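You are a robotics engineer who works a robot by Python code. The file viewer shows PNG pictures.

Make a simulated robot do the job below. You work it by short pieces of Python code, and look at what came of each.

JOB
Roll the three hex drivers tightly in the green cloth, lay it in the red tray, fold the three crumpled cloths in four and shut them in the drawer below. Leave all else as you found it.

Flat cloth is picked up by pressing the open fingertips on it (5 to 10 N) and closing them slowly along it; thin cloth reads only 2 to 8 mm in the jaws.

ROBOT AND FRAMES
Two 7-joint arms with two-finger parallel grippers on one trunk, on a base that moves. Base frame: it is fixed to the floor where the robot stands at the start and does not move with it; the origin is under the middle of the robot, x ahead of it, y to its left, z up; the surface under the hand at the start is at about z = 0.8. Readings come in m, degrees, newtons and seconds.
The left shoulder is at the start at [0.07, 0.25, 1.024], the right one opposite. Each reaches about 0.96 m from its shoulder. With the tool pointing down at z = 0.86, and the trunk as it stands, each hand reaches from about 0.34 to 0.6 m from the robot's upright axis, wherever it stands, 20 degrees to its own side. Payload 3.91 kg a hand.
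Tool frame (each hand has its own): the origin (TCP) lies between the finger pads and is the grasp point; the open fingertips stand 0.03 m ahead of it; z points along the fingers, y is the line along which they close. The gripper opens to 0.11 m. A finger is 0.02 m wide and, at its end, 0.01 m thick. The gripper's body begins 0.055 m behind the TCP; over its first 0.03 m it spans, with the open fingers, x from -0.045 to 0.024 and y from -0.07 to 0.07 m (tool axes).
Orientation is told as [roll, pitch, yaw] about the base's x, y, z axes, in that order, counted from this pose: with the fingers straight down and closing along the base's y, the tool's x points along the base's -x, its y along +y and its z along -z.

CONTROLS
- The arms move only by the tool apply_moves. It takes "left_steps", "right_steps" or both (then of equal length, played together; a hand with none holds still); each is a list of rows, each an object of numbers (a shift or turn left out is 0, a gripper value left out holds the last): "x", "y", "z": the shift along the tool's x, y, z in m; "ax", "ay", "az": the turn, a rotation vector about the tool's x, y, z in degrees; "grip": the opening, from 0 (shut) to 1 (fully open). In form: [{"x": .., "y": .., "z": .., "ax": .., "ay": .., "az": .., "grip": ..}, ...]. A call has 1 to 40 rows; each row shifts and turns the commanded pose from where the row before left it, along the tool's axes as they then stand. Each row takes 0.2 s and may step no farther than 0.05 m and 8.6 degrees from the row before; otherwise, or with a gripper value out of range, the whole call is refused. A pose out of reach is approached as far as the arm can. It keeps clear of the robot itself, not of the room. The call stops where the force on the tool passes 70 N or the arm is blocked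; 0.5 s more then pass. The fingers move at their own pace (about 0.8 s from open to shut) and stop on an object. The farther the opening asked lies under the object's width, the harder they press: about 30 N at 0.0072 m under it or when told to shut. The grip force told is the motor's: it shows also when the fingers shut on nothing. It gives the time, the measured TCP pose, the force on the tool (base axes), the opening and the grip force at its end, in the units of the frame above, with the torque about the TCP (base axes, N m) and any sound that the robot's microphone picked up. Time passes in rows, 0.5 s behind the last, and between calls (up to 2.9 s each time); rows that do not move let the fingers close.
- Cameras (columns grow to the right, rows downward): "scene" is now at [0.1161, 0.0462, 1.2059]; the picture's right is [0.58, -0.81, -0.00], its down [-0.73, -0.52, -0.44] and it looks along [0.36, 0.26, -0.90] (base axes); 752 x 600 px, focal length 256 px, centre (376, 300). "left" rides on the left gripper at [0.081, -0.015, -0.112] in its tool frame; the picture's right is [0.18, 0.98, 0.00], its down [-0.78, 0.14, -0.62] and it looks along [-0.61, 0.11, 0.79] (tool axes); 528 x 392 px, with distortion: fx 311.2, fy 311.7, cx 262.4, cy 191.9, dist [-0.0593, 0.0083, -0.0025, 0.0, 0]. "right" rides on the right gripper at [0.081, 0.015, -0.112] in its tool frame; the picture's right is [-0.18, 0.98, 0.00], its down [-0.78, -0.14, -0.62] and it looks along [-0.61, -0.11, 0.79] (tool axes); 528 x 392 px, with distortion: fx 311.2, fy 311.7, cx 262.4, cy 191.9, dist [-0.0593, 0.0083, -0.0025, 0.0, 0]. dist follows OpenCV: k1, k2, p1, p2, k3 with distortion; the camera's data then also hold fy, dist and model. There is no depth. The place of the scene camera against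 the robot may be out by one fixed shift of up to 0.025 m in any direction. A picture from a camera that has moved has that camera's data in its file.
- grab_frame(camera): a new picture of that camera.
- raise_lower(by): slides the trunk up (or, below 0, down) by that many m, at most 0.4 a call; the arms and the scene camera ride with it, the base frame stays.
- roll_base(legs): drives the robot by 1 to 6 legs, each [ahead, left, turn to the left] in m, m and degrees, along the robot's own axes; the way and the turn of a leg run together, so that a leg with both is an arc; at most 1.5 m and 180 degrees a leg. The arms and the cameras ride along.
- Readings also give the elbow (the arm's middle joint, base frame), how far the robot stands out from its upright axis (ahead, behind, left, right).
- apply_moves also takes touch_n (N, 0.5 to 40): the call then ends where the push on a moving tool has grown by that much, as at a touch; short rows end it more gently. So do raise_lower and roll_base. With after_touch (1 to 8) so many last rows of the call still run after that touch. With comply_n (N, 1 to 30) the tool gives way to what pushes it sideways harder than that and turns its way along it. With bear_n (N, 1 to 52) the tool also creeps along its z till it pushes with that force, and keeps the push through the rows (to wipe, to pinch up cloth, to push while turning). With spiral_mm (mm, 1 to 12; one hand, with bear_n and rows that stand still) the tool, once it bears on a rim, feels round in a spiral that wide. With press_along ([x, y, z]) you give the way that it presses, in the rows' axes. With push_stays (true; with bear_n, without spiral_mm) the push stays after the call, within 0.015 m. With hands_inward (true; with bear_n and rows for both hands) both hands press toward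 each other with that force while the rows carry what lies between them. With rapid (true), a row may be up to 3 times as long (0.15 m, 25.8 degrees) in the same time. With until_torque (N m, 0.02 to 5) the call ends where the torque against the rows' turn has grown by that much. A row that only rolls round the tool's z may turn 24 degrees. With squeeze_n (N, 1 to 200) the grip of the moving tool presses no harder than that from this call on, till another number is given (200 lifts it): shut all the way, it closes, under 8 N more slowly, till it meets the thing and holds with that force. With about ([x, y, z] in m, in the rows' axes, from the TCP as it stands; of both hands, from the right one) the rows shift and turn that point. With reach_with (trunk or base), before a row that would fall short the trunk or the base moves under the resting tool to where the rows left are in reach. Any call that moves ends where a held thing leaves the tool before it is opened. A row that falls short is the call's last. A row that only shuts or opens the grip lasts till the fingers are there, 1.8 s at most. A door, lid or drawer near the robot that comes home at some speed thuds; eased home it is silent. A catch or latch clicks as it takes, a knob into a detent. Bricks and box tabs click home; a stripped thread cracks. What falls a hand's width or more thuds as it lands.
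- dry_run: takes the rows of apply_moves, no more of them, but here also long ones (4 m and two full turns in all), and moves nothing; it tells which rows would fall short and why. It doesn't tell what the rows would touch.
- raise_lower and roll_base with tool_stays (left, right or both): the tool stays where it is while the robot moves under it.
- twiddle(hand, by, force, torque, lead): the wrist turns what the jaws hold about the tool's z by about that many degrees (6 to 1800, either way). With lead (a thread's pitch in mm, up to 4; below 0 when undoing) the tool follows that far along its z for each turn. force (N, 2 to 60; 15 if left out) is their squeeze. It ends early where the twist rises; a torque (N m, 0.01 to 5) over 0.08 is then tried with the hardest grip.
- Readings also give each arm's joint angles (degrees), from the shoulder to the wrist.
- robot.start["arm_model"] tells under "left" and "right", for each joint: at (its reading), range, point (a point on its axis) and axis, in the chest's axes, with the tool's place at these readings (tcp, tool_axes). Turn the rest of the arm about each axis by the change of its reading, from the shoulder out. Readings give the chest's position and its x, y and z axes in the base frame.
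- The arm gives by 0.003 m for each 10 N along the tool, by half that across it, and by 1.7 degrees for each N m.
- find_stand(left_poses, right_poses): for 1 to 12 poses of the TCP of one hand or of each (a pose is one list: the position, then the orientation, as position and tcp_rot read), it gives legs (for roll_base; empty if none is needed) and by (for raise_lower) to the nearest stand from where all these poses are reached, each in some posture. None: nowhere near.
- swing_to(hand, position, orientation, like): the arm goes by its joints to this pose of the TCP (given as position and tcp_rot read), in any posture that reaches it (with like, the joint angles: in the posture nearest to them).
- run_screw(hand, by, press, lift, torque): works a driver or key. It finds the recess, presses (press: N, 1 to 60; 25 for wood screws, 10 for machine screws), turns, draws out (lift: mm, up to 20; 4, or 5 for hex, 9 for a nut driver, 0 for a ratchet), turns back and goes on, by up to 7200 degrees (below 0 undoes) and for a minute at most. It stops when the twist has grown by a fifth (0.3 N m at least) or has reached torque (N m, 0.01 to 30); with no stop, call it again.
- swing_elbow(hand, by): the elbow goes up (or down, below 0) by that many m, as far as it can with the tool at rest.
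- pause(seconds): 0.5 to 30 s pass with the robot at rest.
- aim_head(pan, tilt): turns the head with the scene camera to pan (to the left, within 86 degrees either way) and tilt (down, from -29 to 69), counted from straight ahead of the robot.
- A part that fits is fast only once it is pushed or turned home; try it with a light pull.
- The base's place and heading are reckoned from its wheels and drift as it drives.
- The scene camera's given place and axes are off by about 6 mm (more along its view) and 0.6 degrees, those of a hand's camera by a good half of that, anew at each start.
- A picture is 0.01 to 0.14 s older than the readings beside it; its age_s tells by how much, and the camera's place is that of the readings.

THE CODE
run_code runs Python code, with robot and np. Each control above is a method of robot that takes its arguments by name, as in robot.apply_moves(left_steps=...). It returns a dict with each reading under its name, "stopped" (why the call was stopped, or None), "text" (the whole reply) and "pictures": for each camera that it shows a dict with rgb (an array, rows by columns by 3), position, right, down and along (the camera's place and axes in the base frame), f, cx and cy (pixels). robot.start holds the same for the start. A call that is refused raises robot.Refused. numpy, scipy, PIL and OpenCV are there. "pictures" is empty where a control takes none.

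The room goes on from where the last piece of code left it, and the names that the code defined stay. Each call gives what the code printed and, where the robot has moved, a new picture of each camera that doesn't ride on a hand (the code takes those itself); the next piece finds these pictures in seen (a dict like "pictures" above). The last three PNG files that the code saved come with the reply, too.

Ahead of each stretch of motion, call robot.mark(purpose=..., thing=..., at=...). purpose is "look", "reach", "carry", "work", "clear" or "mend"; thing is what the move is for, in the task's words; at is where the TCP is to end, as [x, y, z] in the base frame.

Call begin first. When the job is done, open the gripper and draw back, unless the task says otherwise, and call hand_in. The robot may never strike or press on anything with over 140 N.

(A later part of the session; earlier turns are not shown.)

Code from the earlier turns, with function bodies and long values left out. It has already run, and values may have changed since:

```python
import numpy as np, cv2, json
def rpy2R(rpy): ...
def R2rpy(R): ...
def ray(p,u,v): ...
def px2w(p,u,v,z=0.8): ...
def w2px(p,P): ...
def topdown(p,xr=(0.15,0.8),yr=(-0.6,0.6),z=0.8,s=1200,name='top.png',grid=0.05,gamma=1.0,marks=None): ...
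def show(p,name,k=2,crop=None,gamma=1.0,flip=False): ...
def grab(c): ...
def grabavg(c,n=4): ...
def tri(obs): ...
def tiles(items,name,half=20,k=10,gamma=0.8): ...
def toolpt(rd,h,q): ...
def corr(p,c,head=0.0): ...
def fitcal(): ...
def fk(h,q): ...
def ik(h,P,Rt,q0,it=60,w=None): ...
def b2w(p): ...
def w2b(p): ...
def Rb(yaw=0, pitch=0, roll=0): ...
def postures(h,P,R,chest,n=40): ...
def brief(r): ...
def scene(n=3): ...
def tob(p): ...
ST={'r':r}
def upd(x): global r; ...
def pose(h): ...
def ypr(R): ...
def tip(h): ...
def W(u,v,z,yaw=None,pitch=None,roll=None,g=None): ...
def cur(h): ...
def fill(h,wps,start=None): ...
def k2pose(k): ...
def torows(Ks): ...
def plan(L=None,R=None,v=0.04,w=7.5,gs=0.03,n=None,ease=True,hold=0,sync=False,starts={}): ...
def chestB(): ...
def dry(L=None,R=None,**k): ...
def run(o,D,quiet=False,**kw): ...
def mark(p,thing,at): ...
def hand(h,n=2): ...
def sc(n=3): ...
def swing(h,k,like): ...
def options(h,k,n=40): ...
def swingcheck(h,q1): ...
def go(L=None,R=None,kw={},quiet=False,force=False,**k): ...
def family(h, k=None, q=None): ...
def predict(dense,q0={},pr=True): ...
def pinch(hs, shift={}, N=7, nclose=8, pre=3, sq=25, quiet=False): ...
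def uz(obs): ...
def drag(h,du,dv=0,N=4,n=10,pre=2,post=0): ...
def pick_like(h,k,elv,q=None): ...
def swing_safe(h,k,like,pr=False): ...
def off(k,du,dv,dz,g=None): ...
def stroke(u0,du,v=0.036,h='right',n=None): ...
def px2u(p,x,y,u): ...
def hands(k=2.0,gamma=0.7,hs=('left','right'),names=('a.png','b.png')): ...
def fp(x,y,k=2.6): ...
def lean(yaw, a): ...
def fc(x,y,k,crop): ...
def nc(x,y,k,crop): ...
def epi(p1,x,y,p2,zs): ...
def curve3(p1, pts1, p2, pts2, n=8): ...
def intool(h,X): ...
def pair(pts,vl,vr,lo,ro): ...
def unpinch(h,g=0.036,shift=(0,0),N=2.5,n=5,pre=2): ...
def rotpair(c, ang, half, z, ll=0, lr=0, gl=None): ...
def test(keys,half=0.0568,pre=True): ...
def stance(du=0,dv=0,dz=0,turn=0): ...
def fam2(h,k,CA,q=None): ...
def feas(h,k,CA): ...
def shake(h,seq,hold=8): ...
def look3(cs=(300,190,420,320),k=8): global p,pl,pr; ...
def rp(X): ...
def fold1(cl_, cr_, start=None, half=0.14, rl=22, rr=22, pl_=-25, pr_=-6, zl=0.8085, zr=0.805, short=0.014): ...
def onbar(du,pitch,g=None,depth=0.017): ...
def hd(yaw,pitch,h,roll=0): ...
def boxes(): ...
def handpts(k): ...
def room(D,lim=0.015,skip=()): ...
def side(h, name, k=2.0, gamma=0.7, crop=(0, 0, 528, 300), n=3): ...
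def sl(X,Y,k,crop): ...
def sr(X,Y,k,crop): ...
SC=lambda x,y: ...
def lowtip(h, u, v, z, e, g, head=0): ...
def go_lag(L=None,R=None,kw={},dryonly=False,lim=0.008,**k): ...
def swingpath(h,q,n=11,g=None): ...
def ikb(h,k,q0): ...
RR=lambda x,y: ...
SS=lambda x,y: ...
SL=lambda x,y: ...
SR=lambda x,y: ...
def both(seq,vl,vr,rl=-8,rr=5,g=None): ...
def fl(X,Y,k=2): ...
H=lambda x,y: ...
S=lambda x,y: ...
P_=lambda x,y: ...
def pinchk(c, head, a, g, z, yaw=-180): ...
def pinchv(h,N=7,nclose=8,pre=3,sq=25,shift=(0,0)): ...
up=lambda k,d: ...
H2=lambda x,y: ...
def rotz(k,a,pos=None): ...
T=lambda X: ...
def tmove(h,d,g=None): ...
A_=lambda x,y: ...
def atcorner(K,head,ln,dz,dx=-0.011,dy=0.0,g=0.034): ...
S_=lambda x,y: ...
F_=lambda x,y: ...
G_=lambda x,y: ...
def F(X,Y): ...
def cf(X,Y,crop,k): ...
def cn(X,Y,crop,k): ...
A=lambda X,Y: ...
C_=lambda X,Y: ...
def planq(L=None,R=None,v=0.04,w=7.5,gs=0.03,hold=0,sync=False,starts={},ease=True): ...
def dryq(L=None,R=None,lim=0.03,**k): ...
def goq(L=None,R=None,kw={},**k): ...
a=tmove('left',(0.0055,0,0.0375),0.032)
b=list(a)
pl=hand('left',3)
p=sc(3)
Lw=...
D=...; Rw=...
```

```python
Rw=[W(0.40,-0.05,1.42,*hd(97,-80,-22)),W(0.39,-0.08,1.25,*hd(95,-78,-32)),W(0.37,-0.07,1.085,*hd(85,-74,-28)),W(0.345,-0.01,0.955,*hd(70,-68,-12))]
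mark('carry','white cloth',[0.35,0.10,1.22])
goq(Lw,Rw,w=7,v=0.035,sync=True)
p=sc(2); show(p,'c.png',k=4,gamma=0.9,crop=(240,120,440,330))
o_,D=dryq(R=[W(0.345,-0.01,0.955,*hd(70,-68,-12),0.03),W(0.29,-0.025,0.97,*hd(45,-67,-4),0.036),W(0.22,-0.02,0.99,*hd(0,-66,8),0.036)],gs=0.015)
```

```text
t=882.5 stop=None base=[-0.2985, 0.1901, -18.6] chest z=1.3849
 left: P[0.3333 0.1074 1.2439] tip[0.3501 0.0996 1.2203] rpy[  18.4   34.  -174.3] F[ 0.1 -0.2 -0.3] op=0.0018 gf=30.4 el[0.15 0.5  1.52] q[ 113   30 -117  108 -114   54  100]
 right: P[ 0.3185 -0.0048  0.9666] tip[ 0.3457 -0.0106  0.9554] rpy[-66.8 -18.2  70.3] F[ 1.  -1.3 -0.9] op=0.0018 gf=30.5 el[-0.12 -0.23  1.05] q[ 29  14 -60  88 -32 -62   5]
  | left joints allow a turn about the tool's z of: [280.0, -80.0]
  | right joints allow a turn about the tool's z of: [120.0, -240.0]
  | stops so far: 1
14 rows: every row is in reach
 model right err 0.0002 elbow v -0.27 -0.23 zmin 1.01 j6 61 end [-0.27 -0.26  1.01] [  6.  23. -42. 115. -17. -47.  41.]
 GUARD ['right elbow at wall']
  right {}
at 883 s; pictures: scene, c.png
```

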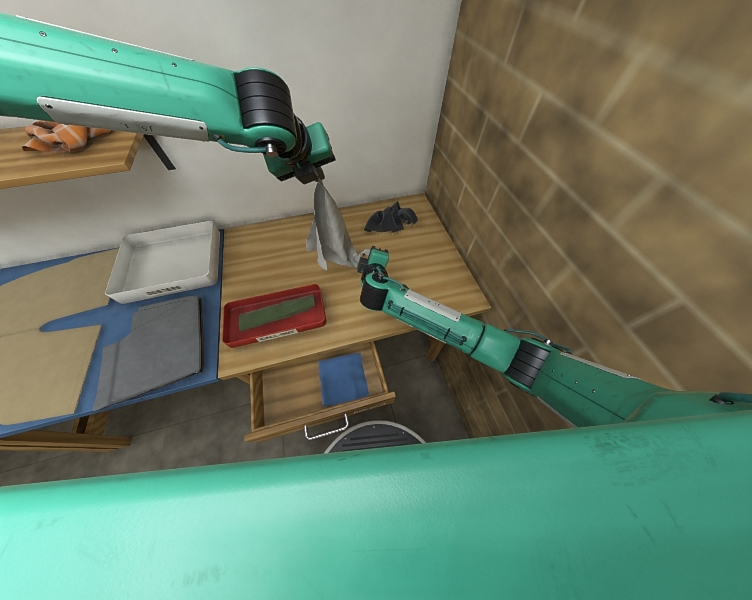

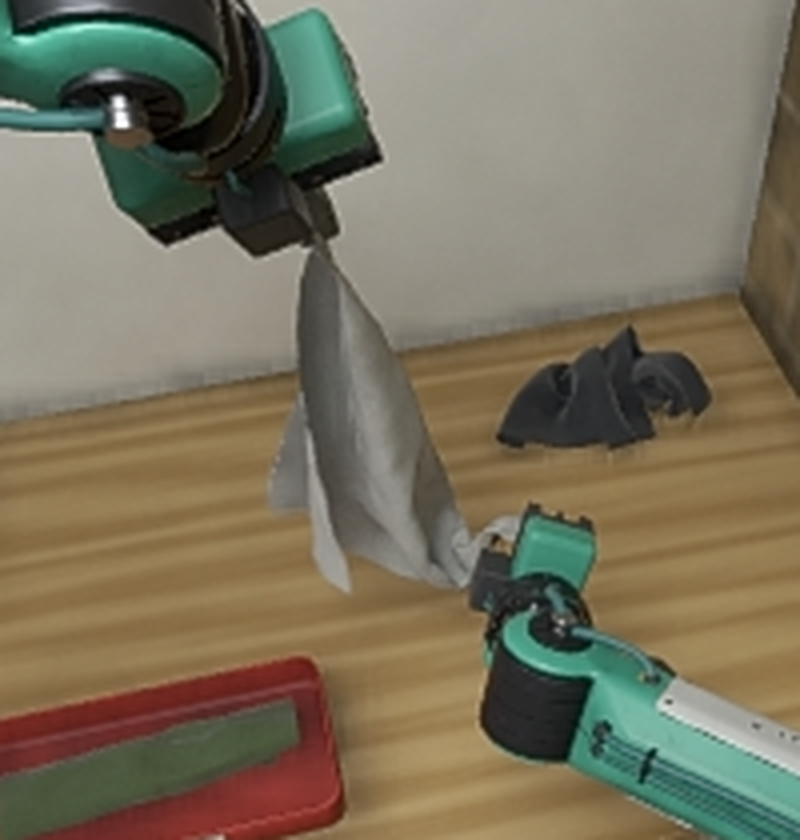

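```python
Rw=[W(0.345,-0.01,0.955,*hd(70,-68,-12),0.03),W(0.29,-0.005,0.965,*hd(45,-67,-10),0.036),W(0.20,0.03,0.985,*hd(0,-66,-5),0.036)]
Lw=[W(0.35,0.085,1.22),W(0.35,0.07,1.22),W(0.35,0.065,1.22)]
o_,D=dryq(Lw,Rw,gs=0.015,sync=True)
mark('clear','white cloth',[0.20,0.03,0.985])
goq(Lw,Rw,gs=0.015,sync=True,hold=4)
pr=hand('right',2); p=sc(3); pl=hand('left',2)
show(pr,'b.png',k=2,gamma=0.8,flip=True); show(p,'c.png',k=6,gamma=0.9,crop=(270,160,410,310)); show(pl,'a.png',k=2,gamma=0.8,flip=True)
```

```text
15 rows: every row is in reach
 model left err 0.0002 elbow v 0.47 0.5 zmin 1.51 j6 54 end [0.16 0.47 1.51] [ 112.   25. -116.  104. -114.   54.  101.]
 model right err 0.0002 elbow v -0.23 -0.17 zmin 0.99 j6 62 end [-0.28 -0.17  0.99] [  2.  10. -46. 113. -39. -59.  51.]
  shelf distance 0.434
  left {}
  right {}
  hands apart 0.167 4
t=889.8 stop=None base=[-0.2985, 0.1901, -18.6] chest z=1.3855
 left: P[0.3336 0.0731 1.244 ] tip[0.3504 0.0653 1.2204] rpy[  18.3   34.  -174.3] F[-0.1 -0.6 -0.2] op=0.0018 gf=30.0 el[0.16 0.47 1.52] q[ 112   25 -116  105 -114   54  102]
 right: P[0.1727 0.0323 0.9967] tip[0.2    0.0298 0.9845] rpy[  0.1 -66.1  -5.2] F[ 1.1 -1.3 -0.6] op=0.0357 gf=0.2 el[-0.29 -0.17  0.99] q[  1  10 -46 113 -39 -58  51]
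  | left joints allow a turn about the tool's z of: [290.0, -120.0]
  | right joints allow a turn about the tool's z of: [70.0, -320.0]
  | stops so far: 1
at 891 s; pictures: scene, b.png, c.png, a.png
```

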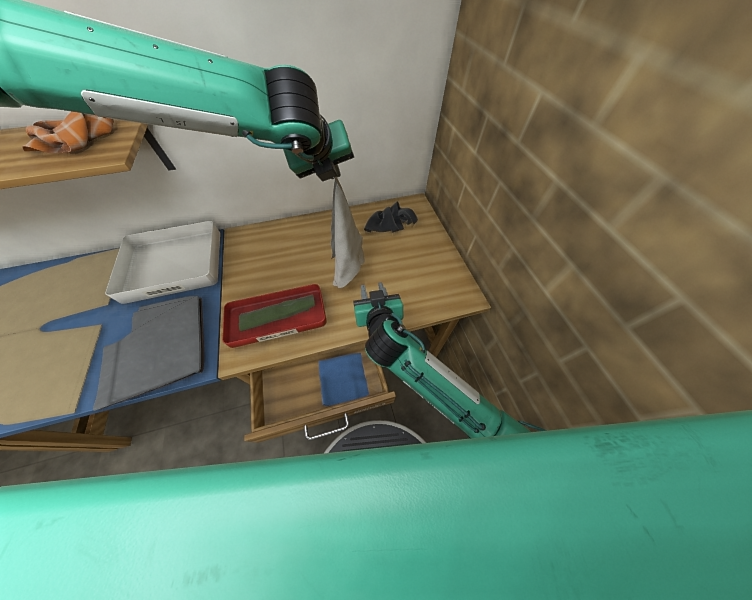

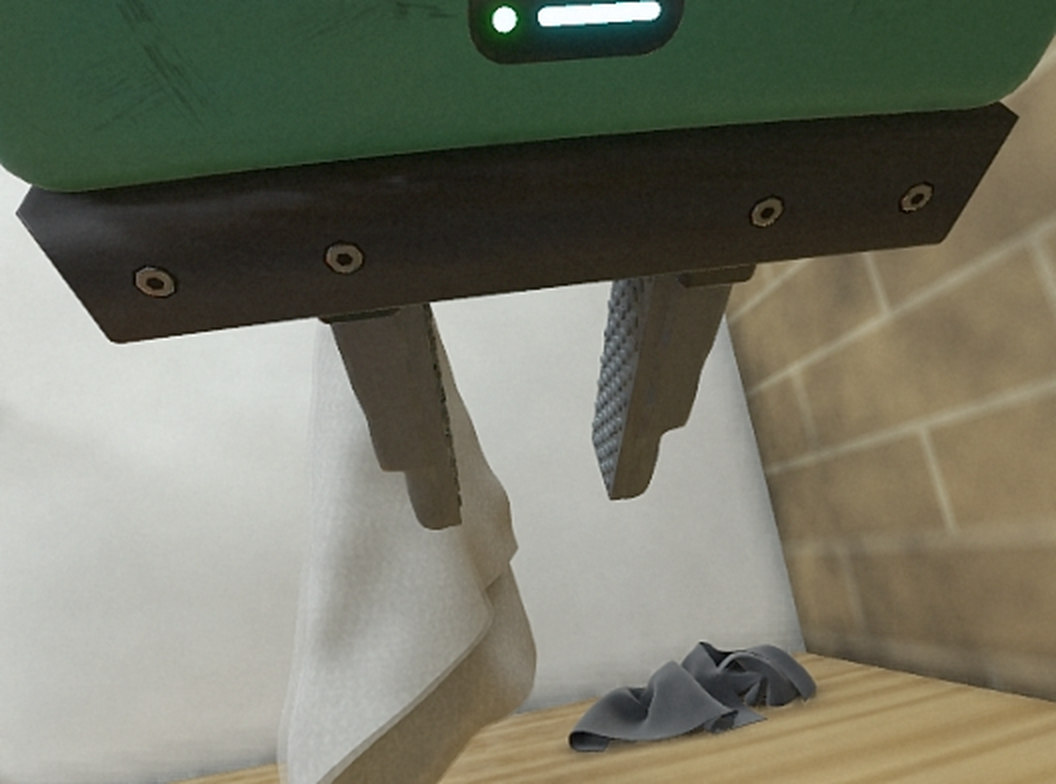

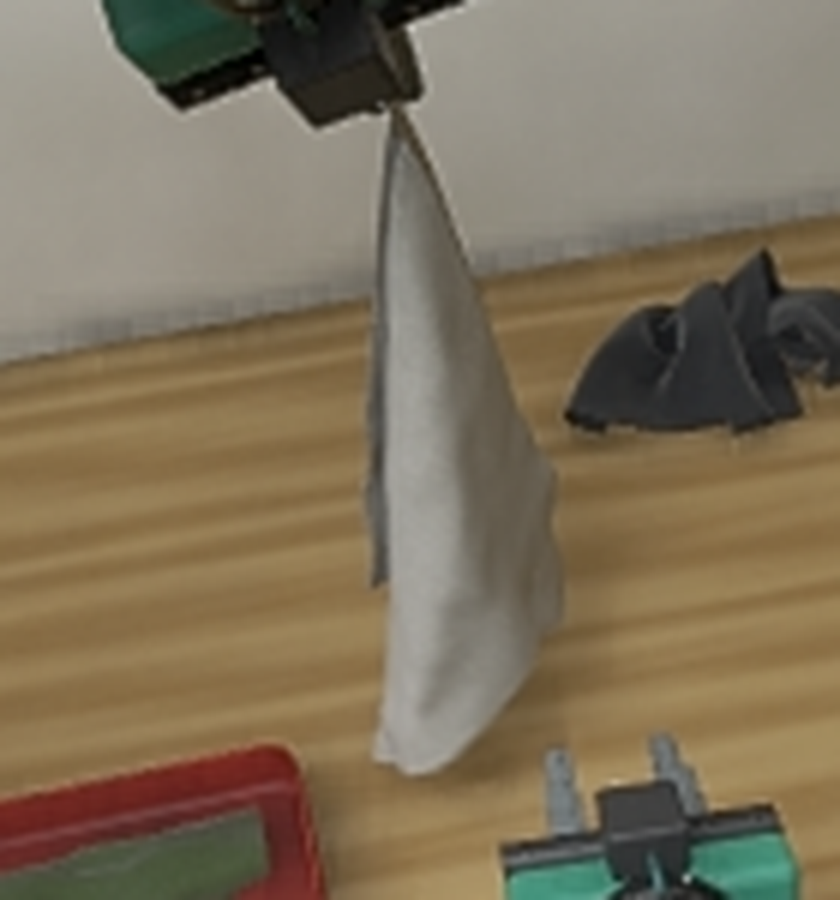

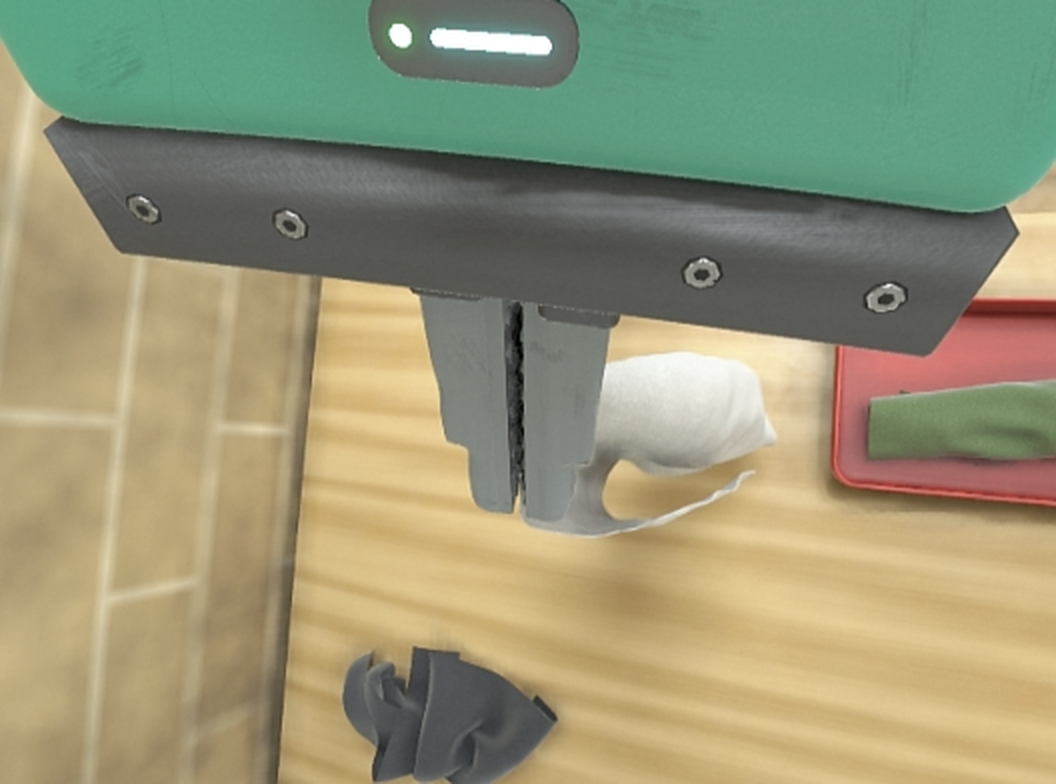

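```python
pr=hand('right',4); p=sc(5); pl=hand('left',4)
show(pr,'b.png',k=4,gamma=0.8,flip=True,crop=(230,0,410,250)); show(p,'c.png',k=8,gamma=0.9,crop=(300,190,400,300)); show(pl,'a.png',k=5,gamma=1.3,flip=True,crop=(120,100,300,240))
```

```text
at 892 s; pictures: b.png, c.png, a.png
```

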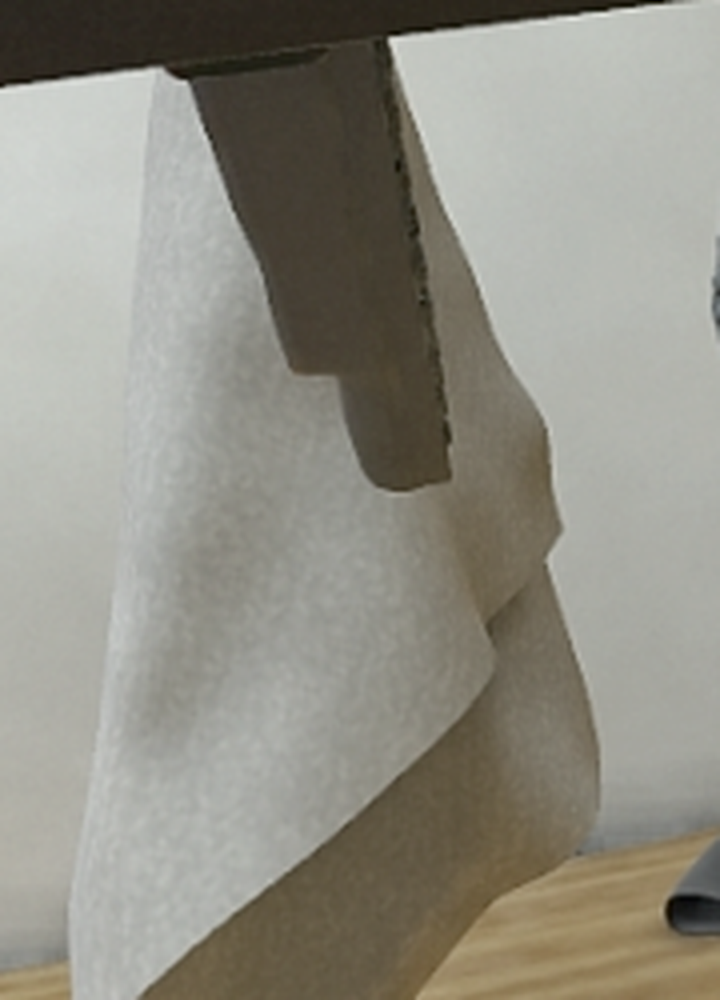

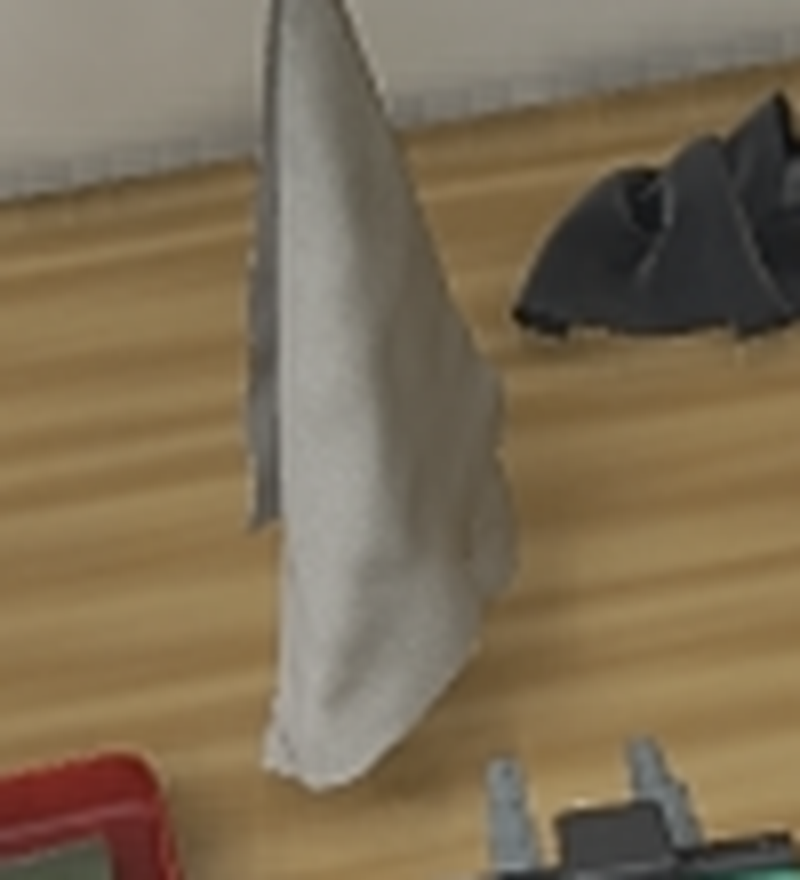

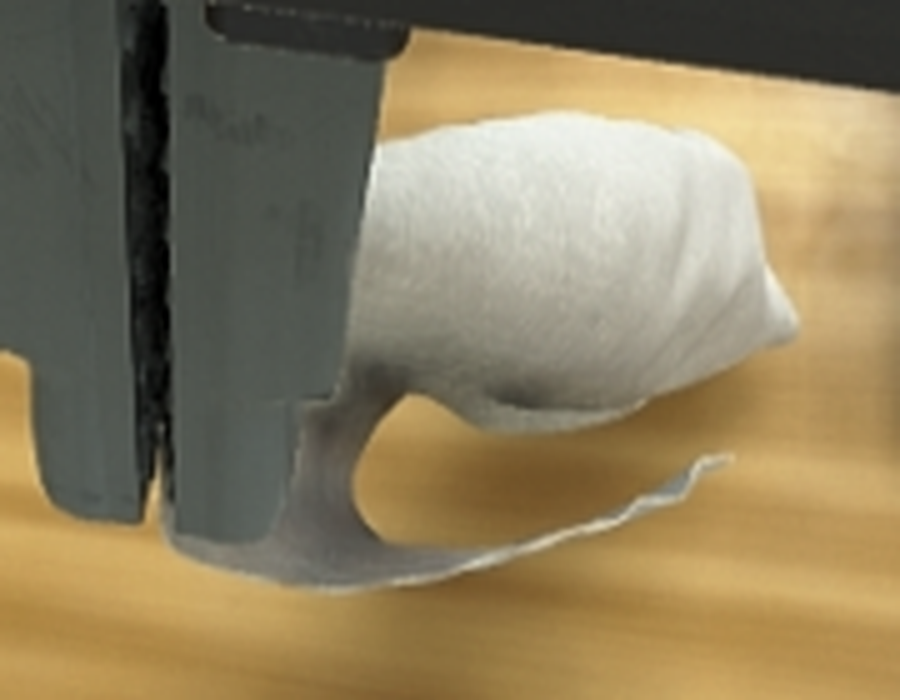

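```python
cR=(230,0,410,250); cS=(300,190,400,300); cL=(120,100,300,240)
X,e=tri([(pl,*cf(733,458,cL,5)),(p,*cn(250,530,cS,8))]); print('far corner',X.round(3),e)
for q in [(640,505),(520,548),(400,560),(355,480)]:
    print(px2w(pl,*cf(*q,cL,5),X[2]-0.01).round(3))
for a,c in [((563,527),(502,440)),((548,420),(500,372)),((495,660),(478,640)),((600,800),(518,570))]:
    X2,e=tri([(pr,*cf(*a,cR,4)),(p,*cn(*c,cS,8))]); print('near',X2.round(3),e,np.linalg.norm(X2-cur('left')[:3]).round(3))
```

```text
far corner [0.358 0.112 0.959] [array([1.3, 0.1]), array([-0.5,  0.1])]
[0.373 0.091 0.949]
[0.387 0.06  0.949]
[0.394 0.028 0.949]
[0.373 0.014 0.949]
near [0.366 0.011 0.971] [array([-1.2,  0.3]), array([-0.4,  0.1])] 0.256
near [0.373 0.009 0.999] [array([-1.5,  0.4]), array([-0.5,  0.1])] 0.229
near [0.293 0.039 0.947] [array([-1. ,  0.3]), array([-0.2,  0.1])] 0.281
near [0.356 0.012 0.906] [array([-3.4,  0.9]), array([-1. ,  0.2])] 0.319
at 892 s; pictures: none, as the robot has not moved
```

```python
for o in [hd(-180,-80,-30),hd(-180,-85,-35)]:
    o_,D=dryq([W(0.37,0.055,1.225,*o)],w=6); print(D['left'][-1].round(2))
```

```text
10 rows: left hand would fall short: row 8, 9 (row 8: joint 5 at its end (1 is at the shoulder); short by 0.003 m and 6.0 degrees; another posture of the arm reaches the last pose; with reach_with the robot looks for a place from which the rows are in reach)
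 model left err 0.0721 elbow v 0.33 0.52 zmin 1.44 j6 61 end [0.13 0.33 1.6 ] [ 125.    3. -146.  111. -163.   61.  143.]
  shelf distance 0.398
  left {}
[   0.37    0.06    1.23 -185.73  -78.49  -29.5     0.  ]
11 rows: left hand would fall short: row 7, 8, 9, 10 (row 7: joint 5 at its end (1 is at the shoulder); short by 0.002 m and 3.0 degrees; another posture of the arm reaches the last pose; with reach_with the robot looks for a place from which the rows are in reach)
 model left err 0.0458 elbow v 0.21 0.54 zmin 1.04 j6 60 end [-0.12  0.21  1.04] [  16.  -22.   -2.  111. -163.   51.  -33.]
  shelf distance 0.369
  left {}
[   0.37    0.06    1.23 -183.49  -83.9   -34.85    0.  ]
at 892 s; pictures: scene
```

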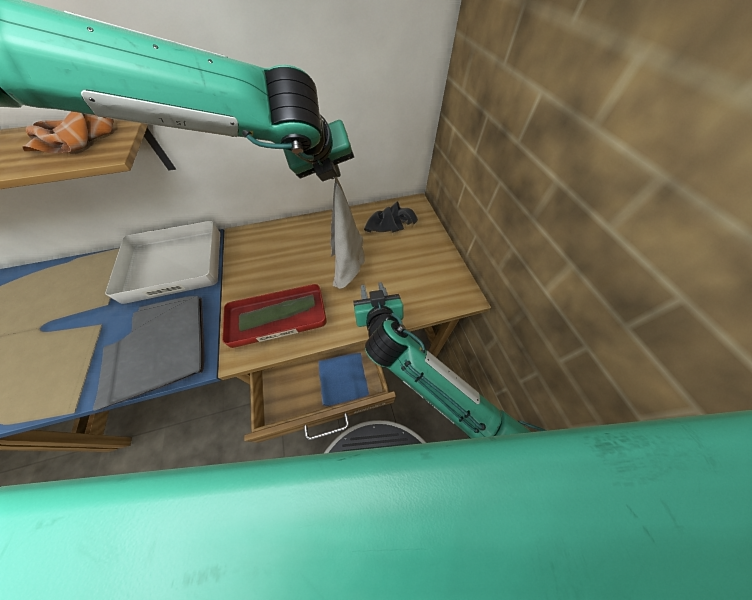

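```python
for q,e in family('left'): print(q.round(),e.round(2))
for nm,k in [('spread',W(0.39,0.10,1.105,-180,-28,0,0)),('lay',W(0.392,-0.046,0.935,-180,-25,-16,0)),('fold',W(0.385,0.076,0.815,-180,-22,-18,0)),('scoop',W(0.065,0.10,0.835,*hd(-90,-60,-8),0))]:
    print(nm)
    for q,e in family('left',k,[70,35,-70,90,-114,54,102])[::2]: print('  ',q.round(),e.round(2))
```

```text
[  49.    7.  -33.  104. -160.  104.   52.] [0.1  0.36 1.14]
[  52.   11.  -38.  104. -155.  102.   57.] [0.12 0.38 1.15]
[  55.   15.  -43.  104. -150.  100.   62.] [0.13 0.4  1.17]
[  58.   18.  -48.  104. -146.   97.   66.] [0.14 0.42 1.2 ]
[  62.   21.  -54.  104. -142.   94.   71.] [0.15 0.44 1.22]
[  67.   24.  -60.  104. -138.   91.   75.] [0.16 0.46 1.25]
[  71.   26.  -66.  104. -135.   87.   78.] [0.16 0.47 1.28]
[  76.   28.  -72.  104. -131.   83.   82.] [0.17 0.48 1.31]
[  81.   29.  -78.  104. -128.   80.   85.] [0.17 0.48 1.34]
[  86.   29.  -84.  104. -126.   76.   88.] [0.17 0.49 1.37]
[  92.   30.  -91.  104. -123.   72.   91.] [0.17 0.49 1.4 ]
[  97.   29.  -97.  104. -120.   68.   93.] [0.17 0.49 1.43]
[ 102.   28. -104.  104. -118.   63.   96.] [0.17 0.48 1.46]
[ 107.   27. -110.  104. -116.   59.   99.] [0.16 0.48 1.49]
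[ 112.   25. -116.  104. -113.   54.  101.] [0.16 0.47 1.52]
[ 117.   23. -122.  104. -111.   49.  104.] [0.15 0.45 1.54]
[ 121.   20. -128.  104. -109.   44.  106.] [0.14 0.44 1.57]
[ 125.   17. -134.  104. -107.   39.  109.] [0.13 0.42 1.6 ]
[ 129.   13. -140.  104. -106.   33.  112.] [0.11 0.39 1.62]
[ 132.    8. -145.  104. -104.   28.  115.] [0.1  0.37 1.64]
[ 133.    7. -146.  104. -104.   26.  115.] [0.1  0.36 1.64]
spread
   [  48.   10.  -41.   90. -163.  102.   49.] [0.1  0.37 1.13]
   [  52.   13.  -48.   90. -157.  100.   55.] [0.12 0.4  1.16]
   [  59.   19.  -59.   90. -147.   96.   63.] [0.14 0.43 1.2 ]
   [  68.   22.  -71.   90. -138.   90.   71.] [0.16 0.44 1.25]
   [  77.   24.  -84.   90. -129.   83.   77.] [0.17 0.45 1.3 ]
   [  86.   24.  -97.   90. -122.   76.   82.] [0.18 0.45 1.36]
   [  95.   22. -110.   90. -114.   68.   87.] [0.18 0.44 1.41]
   [ 104.   18. -123.   90. -107.   59.   91.] [0.18 0.41 1.47]
   [ 111.   12. -135.   90.  -99.   49.   94.] [0.17 0.38 1.52]
   [ 117.    5. -146.   90.  -91.   39.   95.] [0.15 0.33 1.55]
lay
   [  42.   -3.  -42.   63. -163.   69.   47.] [0.06 0.29 1.1 ]
   [  45.   -0.  -51.   63. -157.   67.   52.] [0.08 0.31 1.11]
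   [  52.    4.  -64.   63. -147.   63.   60.] [0.11 0.33 1.15]
   [  59.    6.  -78.   63. -138.   58.   68.] [0.13 0.34 1.18]
   [  66.    7.  -92.   63. -130.   52.   74.] [0.16 0.34 1.23]
   [  74.    6. -105.   63. -121.   46.   80.] [0.17 0.33 1.27]
   [  81.    3. -119.   63. -112.   39.   86.] [0.18 0.31 1.31]
   [  87.   -1. -132.   63. -103.   31.   90.] [0.18 0.28 1.35]
   [  92.   -7. -145.   63.  -93.   23.   93.] [0.17 0.25 1.38]
fold
   [  28.    1.  -25.   62. -163.   60.   27.] [-0.01  0.34  1.04]
   [  31.    5.  -34.   62. -157.   58.   33.] [0.01 0.36 1.05]
   [  36.   11.  -48.   62. -149.   55.   42.] [0.04 0.39 1.07]
   [  42.   15.  -62.   62. -142.   50.   50.] [0.07 0.41 1.1 ]
   [  49.   18.  -77.   62. -135.   45.   58.] [0.1  0.42 1.14]
   [  56.   18.  -91.   62. -129.   39.   65.] [0.12 0.42 1.17]
   [  64.   17. -106.   62. -122.   33.   73.] [0.15 0.41 1.21]
   [  70.   14. -120.   62. -117.   26.   81.] [0.16 0.39 1.25]
   [  76.   10. -135.   62. -112.   19.   89.] [0.18 0.36 1.28]
   [  80.    5. -146.   62. -110.   13.   98.] [0.18 0.33 1.3 ]
scoop
   [  45.   25.  -94.  109. -163.   83.  171.] [0.07 0.47 1.12]
at 892 s; pictures: none, as the robot has not moved
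```

```python
for wps in [[W(0.36,0.065,1.22,*hd(-180,-42,-60)),W(0.36,0.065,1.225,*hd(-180,-65,-95))],
            [W(0.36,0.065,1.22,*hd(-180,-42,-60)),W(0.36,0.065,1.225,*hd(-180,-70,-100)),W(0.36,0.065,1.225,*hd(-180,-78,-65)),W(0.36,0.065,1.225,*hd(-180,-70,-30))]]:
    o_,D=dryq(wps,w=7)
    C,A_=chestB(); q=np.array(ST['r']['left_joint angles'])
    for k in D['left'][::2]:
        P,R=k2pose(k); q,e=ik('left',A_.T@(P-C),A_.T@R,q); print('   ',q.round(),(C+A_@fk('left',q)[2][3]).round(2))
```

```text
16 rows: every row is in reach
 model left err 0.0001 elbow v 0.47 0.56 zmin 1.33 j6 54 end [0.14 0.55 1.33] [ 79.  39. -82.  83. -44.  46. -65.]
  shelf distance 0.277
  left {}
    [ 112.   25. -116.  104. -113.   54.  101.] [0.16 0.47 1.52]
    [ 112.   26. -117.  104. -112.   50.   90.] [0.16 0.47 1.52]
    [ 113.   28. -119.  103. -108.   42.   71.] [0.15 0.49 1.52]
    [ 113.   30. -120.  102. -102.   36.   51.] [0.15 0.5  1.51]
    [ 112.   32. -119.  100.  -93.   32.   30.] [0.15 0.51 1.51]
    [ 109.   34. -117.   98.  -84.   30.    9.] [0.15 0.52 1.49]
    [ 100.   38. -107.   95.  -68.   31.  -20.] [0.15 0.55 1.43]
    [ 86.  40. -91.  89. -52.  39. -50.] [0.15 0.56 1.36]
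    [ 79.  39. -83.  83. -43.  46. -65.] [0.14 0.55 1.33]
31 rows: every row is in reach
 model left err 0.0002 elbow v 0.45 0.59 zmin 1.29 j6 54 end [0.15 0.45 1.54] [ 116.   23. -135.  114.    7.  -53.  -54.]
  shelf distance 0.26
  left {}
    [ 112.   25. -116.  104. -113.   54.  101.] [0.16 0.47 1.52]
    [ 112.   26. -117.  104. -112.   50.   91.] [0.16 0.47 1.52]
    [ 113.   28. -118.  103. -109.   44.   74.] [0.15 0.49 1.52]
    [ 113.   30. -119.  102. -104.   38.   57.] [0.15 0.5  1.52]
    [ 112.   31. -120.  101.  -97.   33.   38.] [0.15 0.51 1.51]
    [ 111.   33. -119.   99.  -89.   30.   21.] [0.15 0.52 1.5 ]
    [ 105.   36. -113.   97.  -76.   29.   -4.] [0.15 0.54 1.46]
    [ 91.  40. -97.  91. -57.  36. -38.] [0.15 0.56 1.39]
    [ 79.  39. -83.  83. -44.  47. -63.] [0.15 0.55 1.33]
    [ 75.  37. -78.  79. -38.  53. -73.] [0.15 0.54 1.3 ]
    [ 73.  40. -77.  84. -39.  44. -72.] [0.14 0.56 1.3 ]
    [ 72.  44. -81.  94. -44.  23. -64.] [0.12 0.59 1.3 ]
    [  87.   45. -103.  103.  -48.   -4.  -47.] [0.13 0.59 1.37]
    [ 104.   39. -125.  109.  -31.  -25.  -47.] [0.14 0.55 1.45]
    [ 111.   31. -133.  113.  -13.  -40.  -51.] [0.15 0.51 1.5 ]
    [ 115.   24. -136.  114.    3.  -51.  -54.] [0.15 0.46 1.53]
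at 892 s; pictures: scene
```

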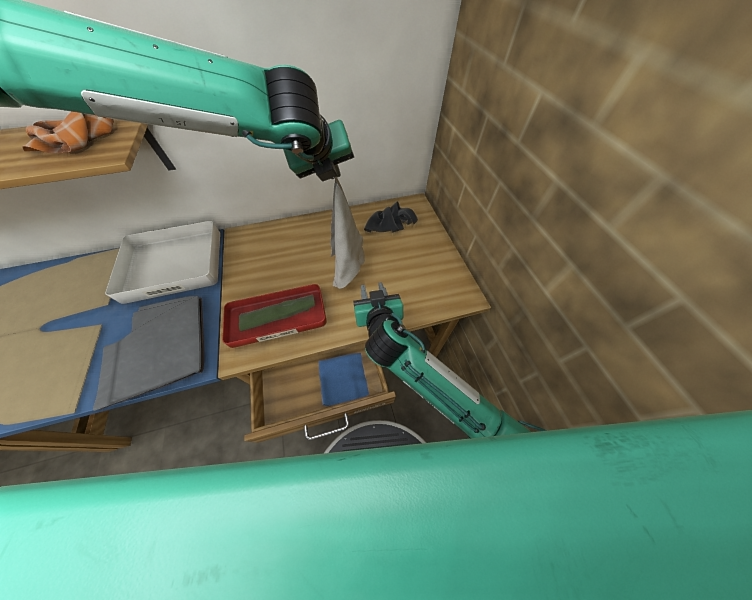

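```python
k=cur('left')
for pos,hh,pt in [((0.30,0.07,1.22),-145,-42),((0.29,0.08,1.22),-155,-40),((0.30,0.08,1.22),-140,-50)]:
    wps=[W(0.335,0.065,1.22,*hd(-188,-40,-70)),W(0.315,0.07,1.22,*hd(-188,-41,-110)),W(*pos,*hd(-188,pt,hh))]
    o_,D=dryq(wps,[W(0.155,0.02,0.985,*hd(0,-66,8))],w=7)
```

```text
23 rows: every row is in reach
 model left err 0.0 elbow v 0.44 0.54 zmin 1.39 j6 90 end [0.19 0.44 1.39] [  91.   22.  -93.   66.  -46.   90. -100.]
 model right err 0.0 elbow v -0.26 -0.17 zmin 0.99 j6 58 end [-0.31 -0.26  1.01] [ -0.  23. -48. 121. -28. -51.  47.]
 GUARD ['right elbow at wall']
  shelf distance 0.331
  left {}
  right {}
  hands apart 0.224 8
25 rows: every row is in reach
 model left err 0.0002 elbow v 0.43 0.54 zmin 1.4 j6 96 end [0.19 0.43 1.4 ] [  92.   21.  -93.   65.  -48.   96. -107.]
 model right err 0.0 elbow v -0.26 -0.17 zmin 0.99 j6 58 end [-0.31 -0.26  1.01] [ -0.  23. -48. 121. -28. -51.  47.]
 GUARD ['right elbow at wall']
  shelf distance 0.332
  left {}
  right {}
  hands apart 0.224 8
23 rows: every row is in reach
 model left err 0.0002 elbow v 0.46 0.53 zmin 1.37 j6 88 end [0.18 0.46 1.37] [ 88.  26. -90.  66. -41.  88. -99.]
 model right err 0.0 elbow v -0.26 -0.17 zmin 0.99 j6 58 end [-0.31 -0.26  1.01] [ -0.  23. -48. 121. -28. -51.  47.]
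 GUARD ['right elbow at wall']
  shelf distance 0.312
  left {}
  right {}
  hands apart 0.225 8
at 892 s; pictures: scene
```

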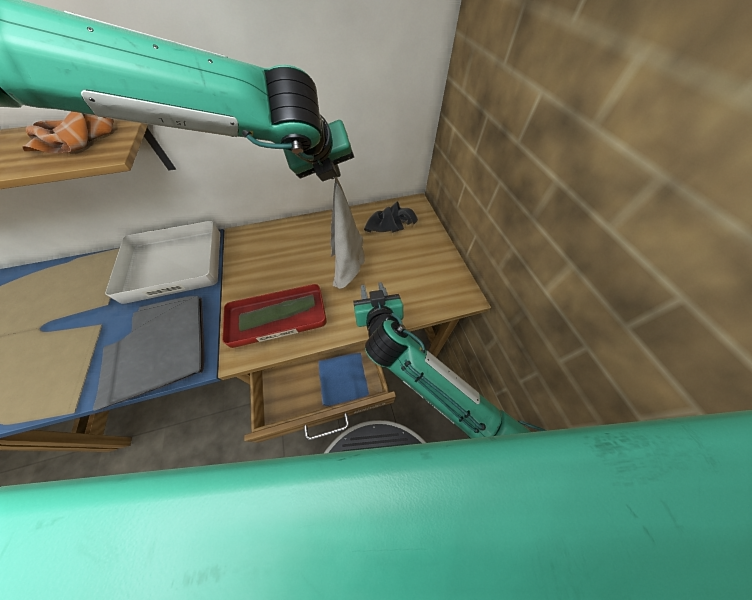

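```python
wps=[W(0.345,0.065,1.22,*hd(-188,-40,-70)),W(0.34,0.065,1.22,*hd(-188,-43,-110)),W(0.335,0.065,1.225,*hd(-188,-47,-143))]
o_,D=dryq(wps,w=7)
mark('carry','white cloth',[0.335,0.065,1.225])
goq(wps,w=7,hold=4)
pr=hand('right',2); p=sc(3); pl=hand('left',2)
show(pr,'b.png',k=2,gamma=0.8,flip=True); show(p,'c.png',k=6,gamma=0.9,crop=(270,160,410,310)); show(pl,'a.png',k=2,gamma=1.0,flip=True)
```

```text
23 rows: every row is in reach
 model left err 0.0 elbow v 0.41 0.53 zmin 1.38 j6 95 end [0.19 0.41 1.38] [  89.   18.  -90.   53.  -44.   95. -104.]
  shelf distance 0.317
  left {}
t=897.9 stop=None base=[-0.2985, 0.1901, -18.6] chest z=1.3872
 left: P[0.3524 0.0777 1.245 ] tip[0.3348 0.0645 1.2246] rpy[-8.2 46.6 25.4] F[-0.1 -0.2 -0.8] op=0.0018 gf=29.7 el[0.19 0.41 1.38] q[  88   18  -88   54  -45   95 -103]
 right: P[0.1728 0.0321 0.9965] tip[0.2001 0.0296 0.9843] rpy[  0.  -66.1  -5.1] F[ 0.7 -1.3 -0.5] op=0.0357 gf=0.1 el[-0.29 -0.17  0.99] q[  1  10 -46 113 -40 -58  51]
  | left joints allow a turn about the tool's z of: [70.0, -300.0]
  | stops so far: 1
at 899 s; pictures: scene, b.png, c.png, a.png
```

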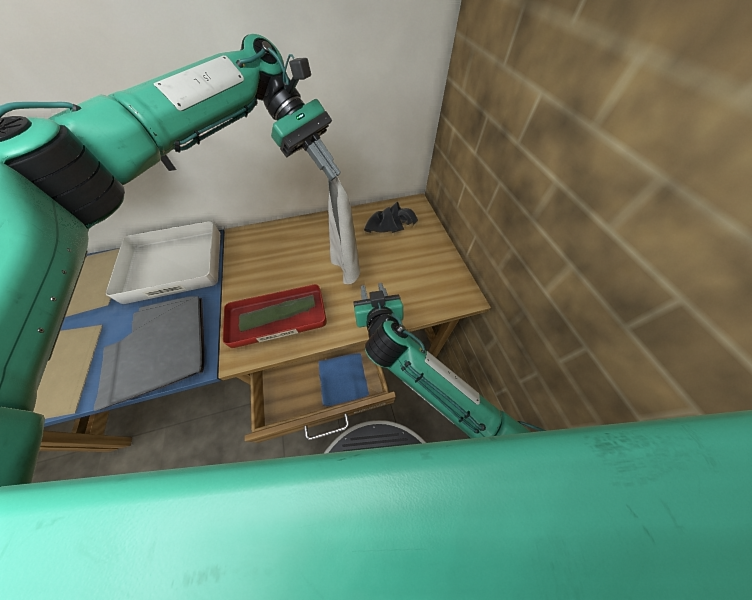

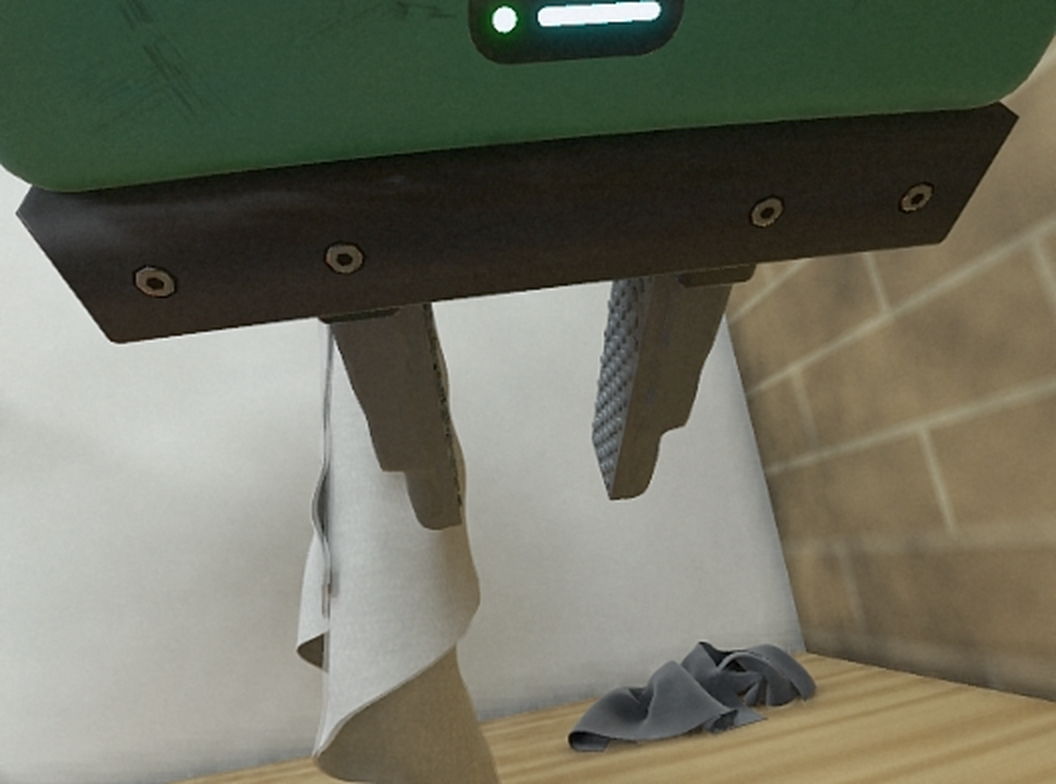

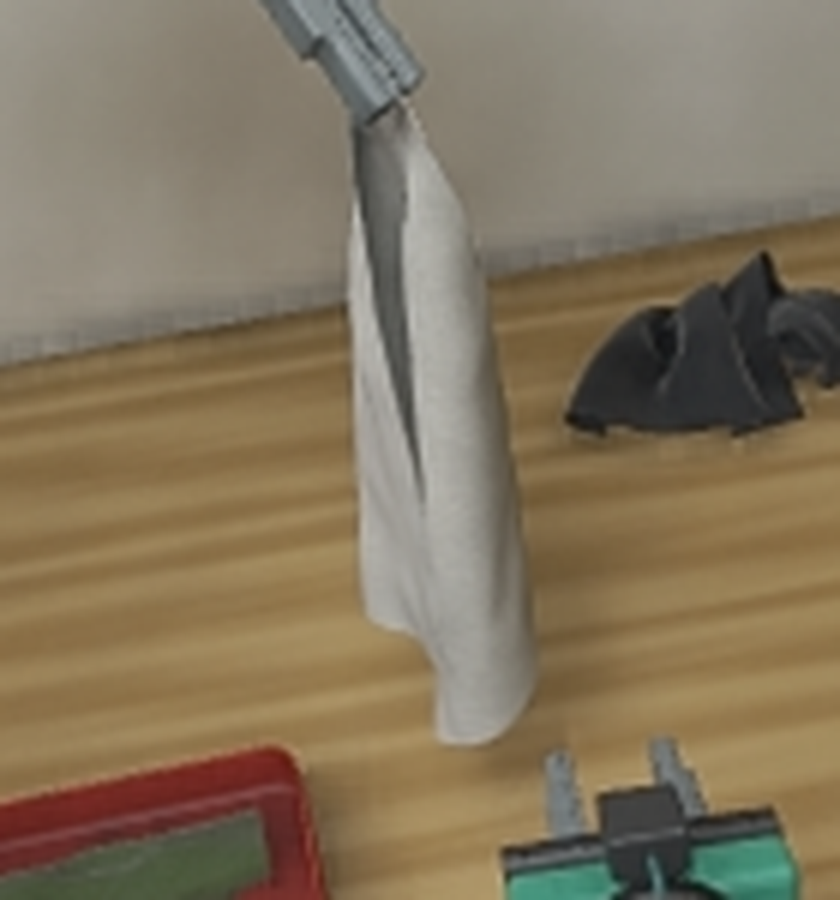

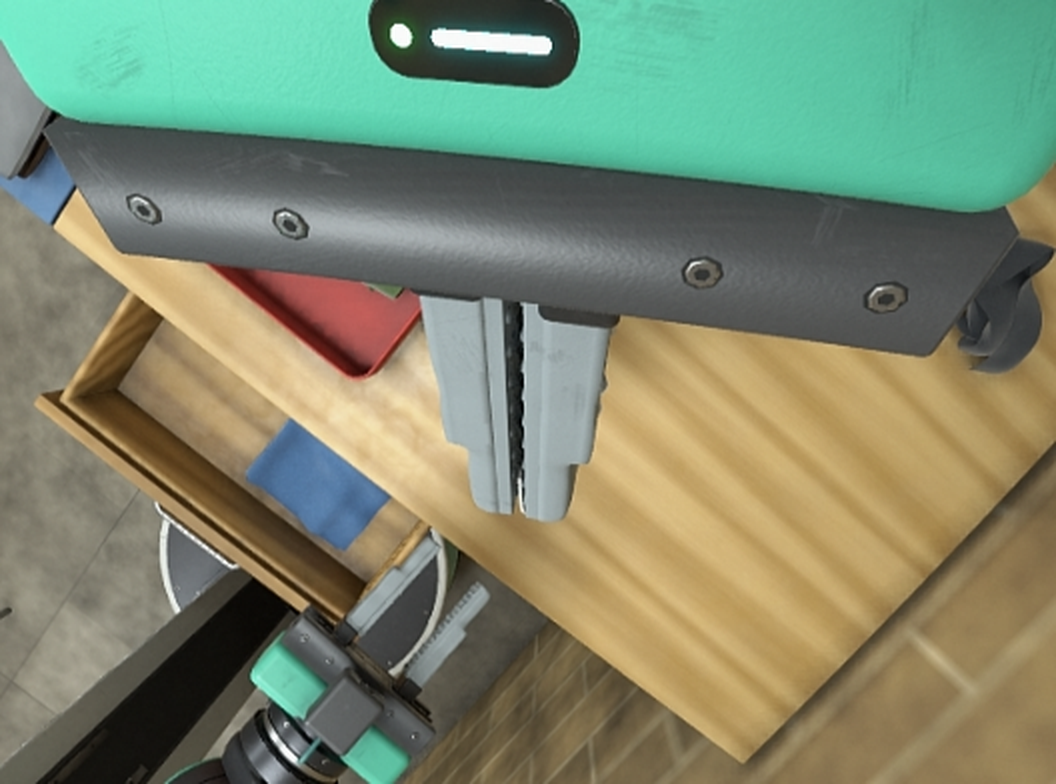

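```python
pr=hand('right',6); p=sc(8)
cR=(260,0,410,250); cS=(310,190,380,300)
show(pr,'b.png',k=5,gamma=1.0,flip=True,crop=cR); show(p,'c.png',k=10,gamma=1.0,crop=cS)
```

```text
at 899 s; pictures: b.png, c.png
```

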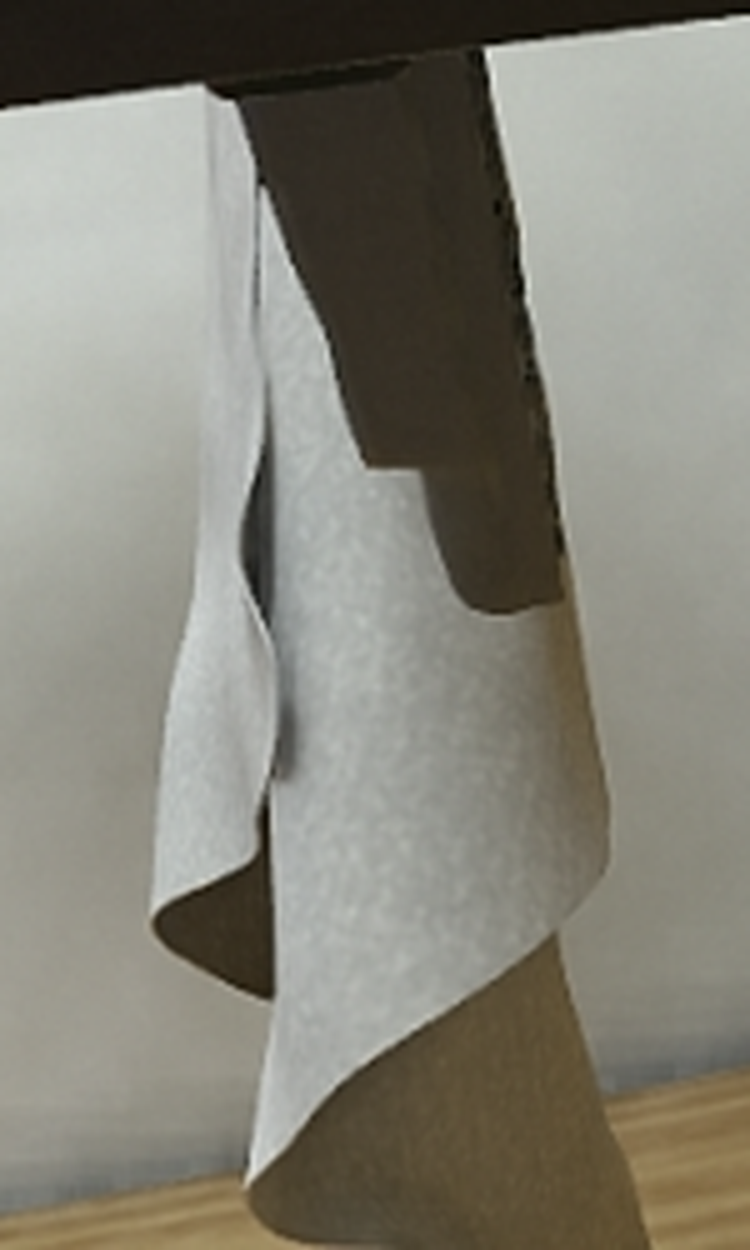

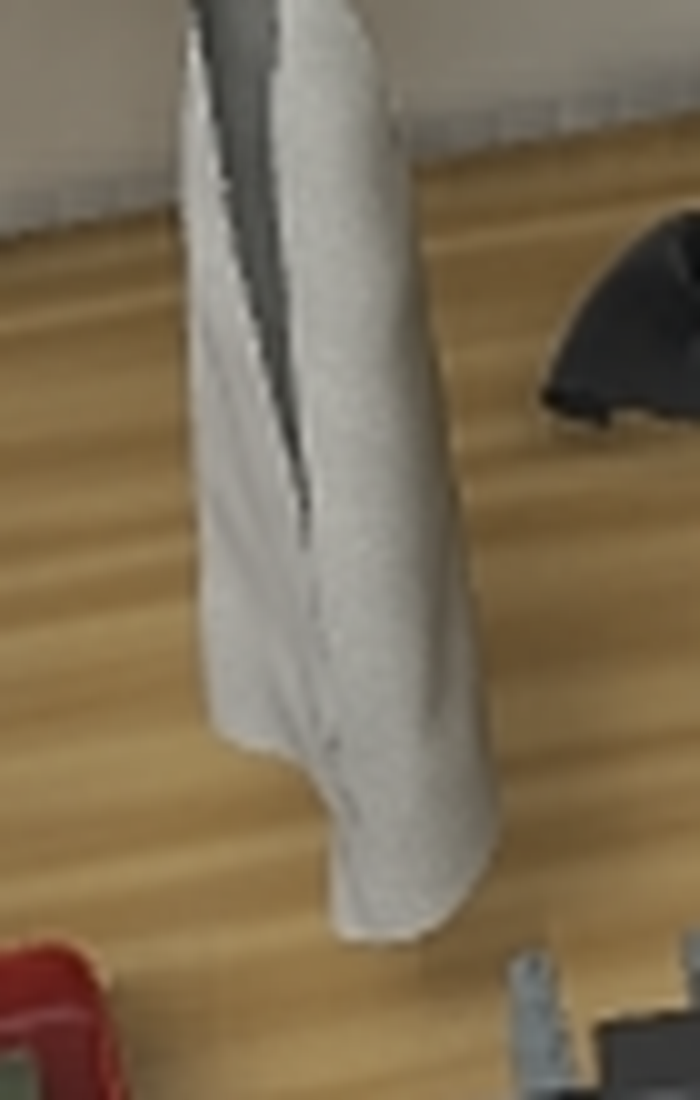

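```python
Rr=lambda X,Y: cf(X,Y,cR,5); Ss=lambda X,Y: cn(X,Y,cS,10)
for nm,a,c in [('corner',(271,772),(355,820)),('corner2',(271,772),(340,800)),('bottom kink',(255,858),(305,765)),('left lobe',(155,920),(215,730)),('near lobe low',(247,1188),(337,935)),('edge',(243,550),(325,690)),('edge2',(265,420),(312,560)),('right',(607,870),(497,830))]:
    X,e=tri([(pr,*Rr(*a)),(p,*Ss(*c))]); print(nm,X.round(3),e,np.linalg.norm(X-cur('left')[:3]).round(3))
print(curve3(pr,[Rr(*q) for q in [(247,1188),(350,1078),(480,985),(607,870)]],p,[Ss(*q) for q in [(337,935),(400,940),(440,925),(480,880),(497,830)]],7).round(3))
print(pr['position'])
```

```text
corner [0.284 0.086 0.964] [array([-5.5,  1.9]), array([-1.3,  0.6])] 0.266
corner2 [0.293 0.088 0.964] [array([-4.3,  1.5]), array([-1. ,  0.5])] 0.265
bottom kink [0.319 0.095 0.951] [array([-4.5,  1.7]), array([-1.1,  0.5])] 0.276
left lobe [0.348 0.118 0.941] [array([-3.8,  1.5]), array([-1. ,  0.5])] 0.289
near lobe low [0.286 0.096 0.909] [array([-4.7,  2.2]), array([-0.9,  0.5])] 0.321
edge [0.303 0.088 1.   ] [array([-6.6,  2. ]), array([-1.8,  0.8])] 0.228
edge2 [0.327 0.085 1.026] [array([-6.8,  1.9]), array([-2.1,  0.8])] 0.2
right [0.288 0.042 0.941] [array([-1.8,  0.5]), array([-0.4,  0.1])] 0.288
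[[0.286 0.096 0.909 2.546]
 [0.281 0.091 0.915 0.015]
 [0.272 0.081 0.923 0.053]
 [0.267 0.072 0.928 0.013]
 [0.266 0.063 0.933 0.047]
 [0.27  0.054 0.937 0.045]
 [0.282 0.044 0.942 0.012]]
[0.03796951 0.05972618 0.9674    ]
at 899 s; pictures: none, as the robot has not moved
```

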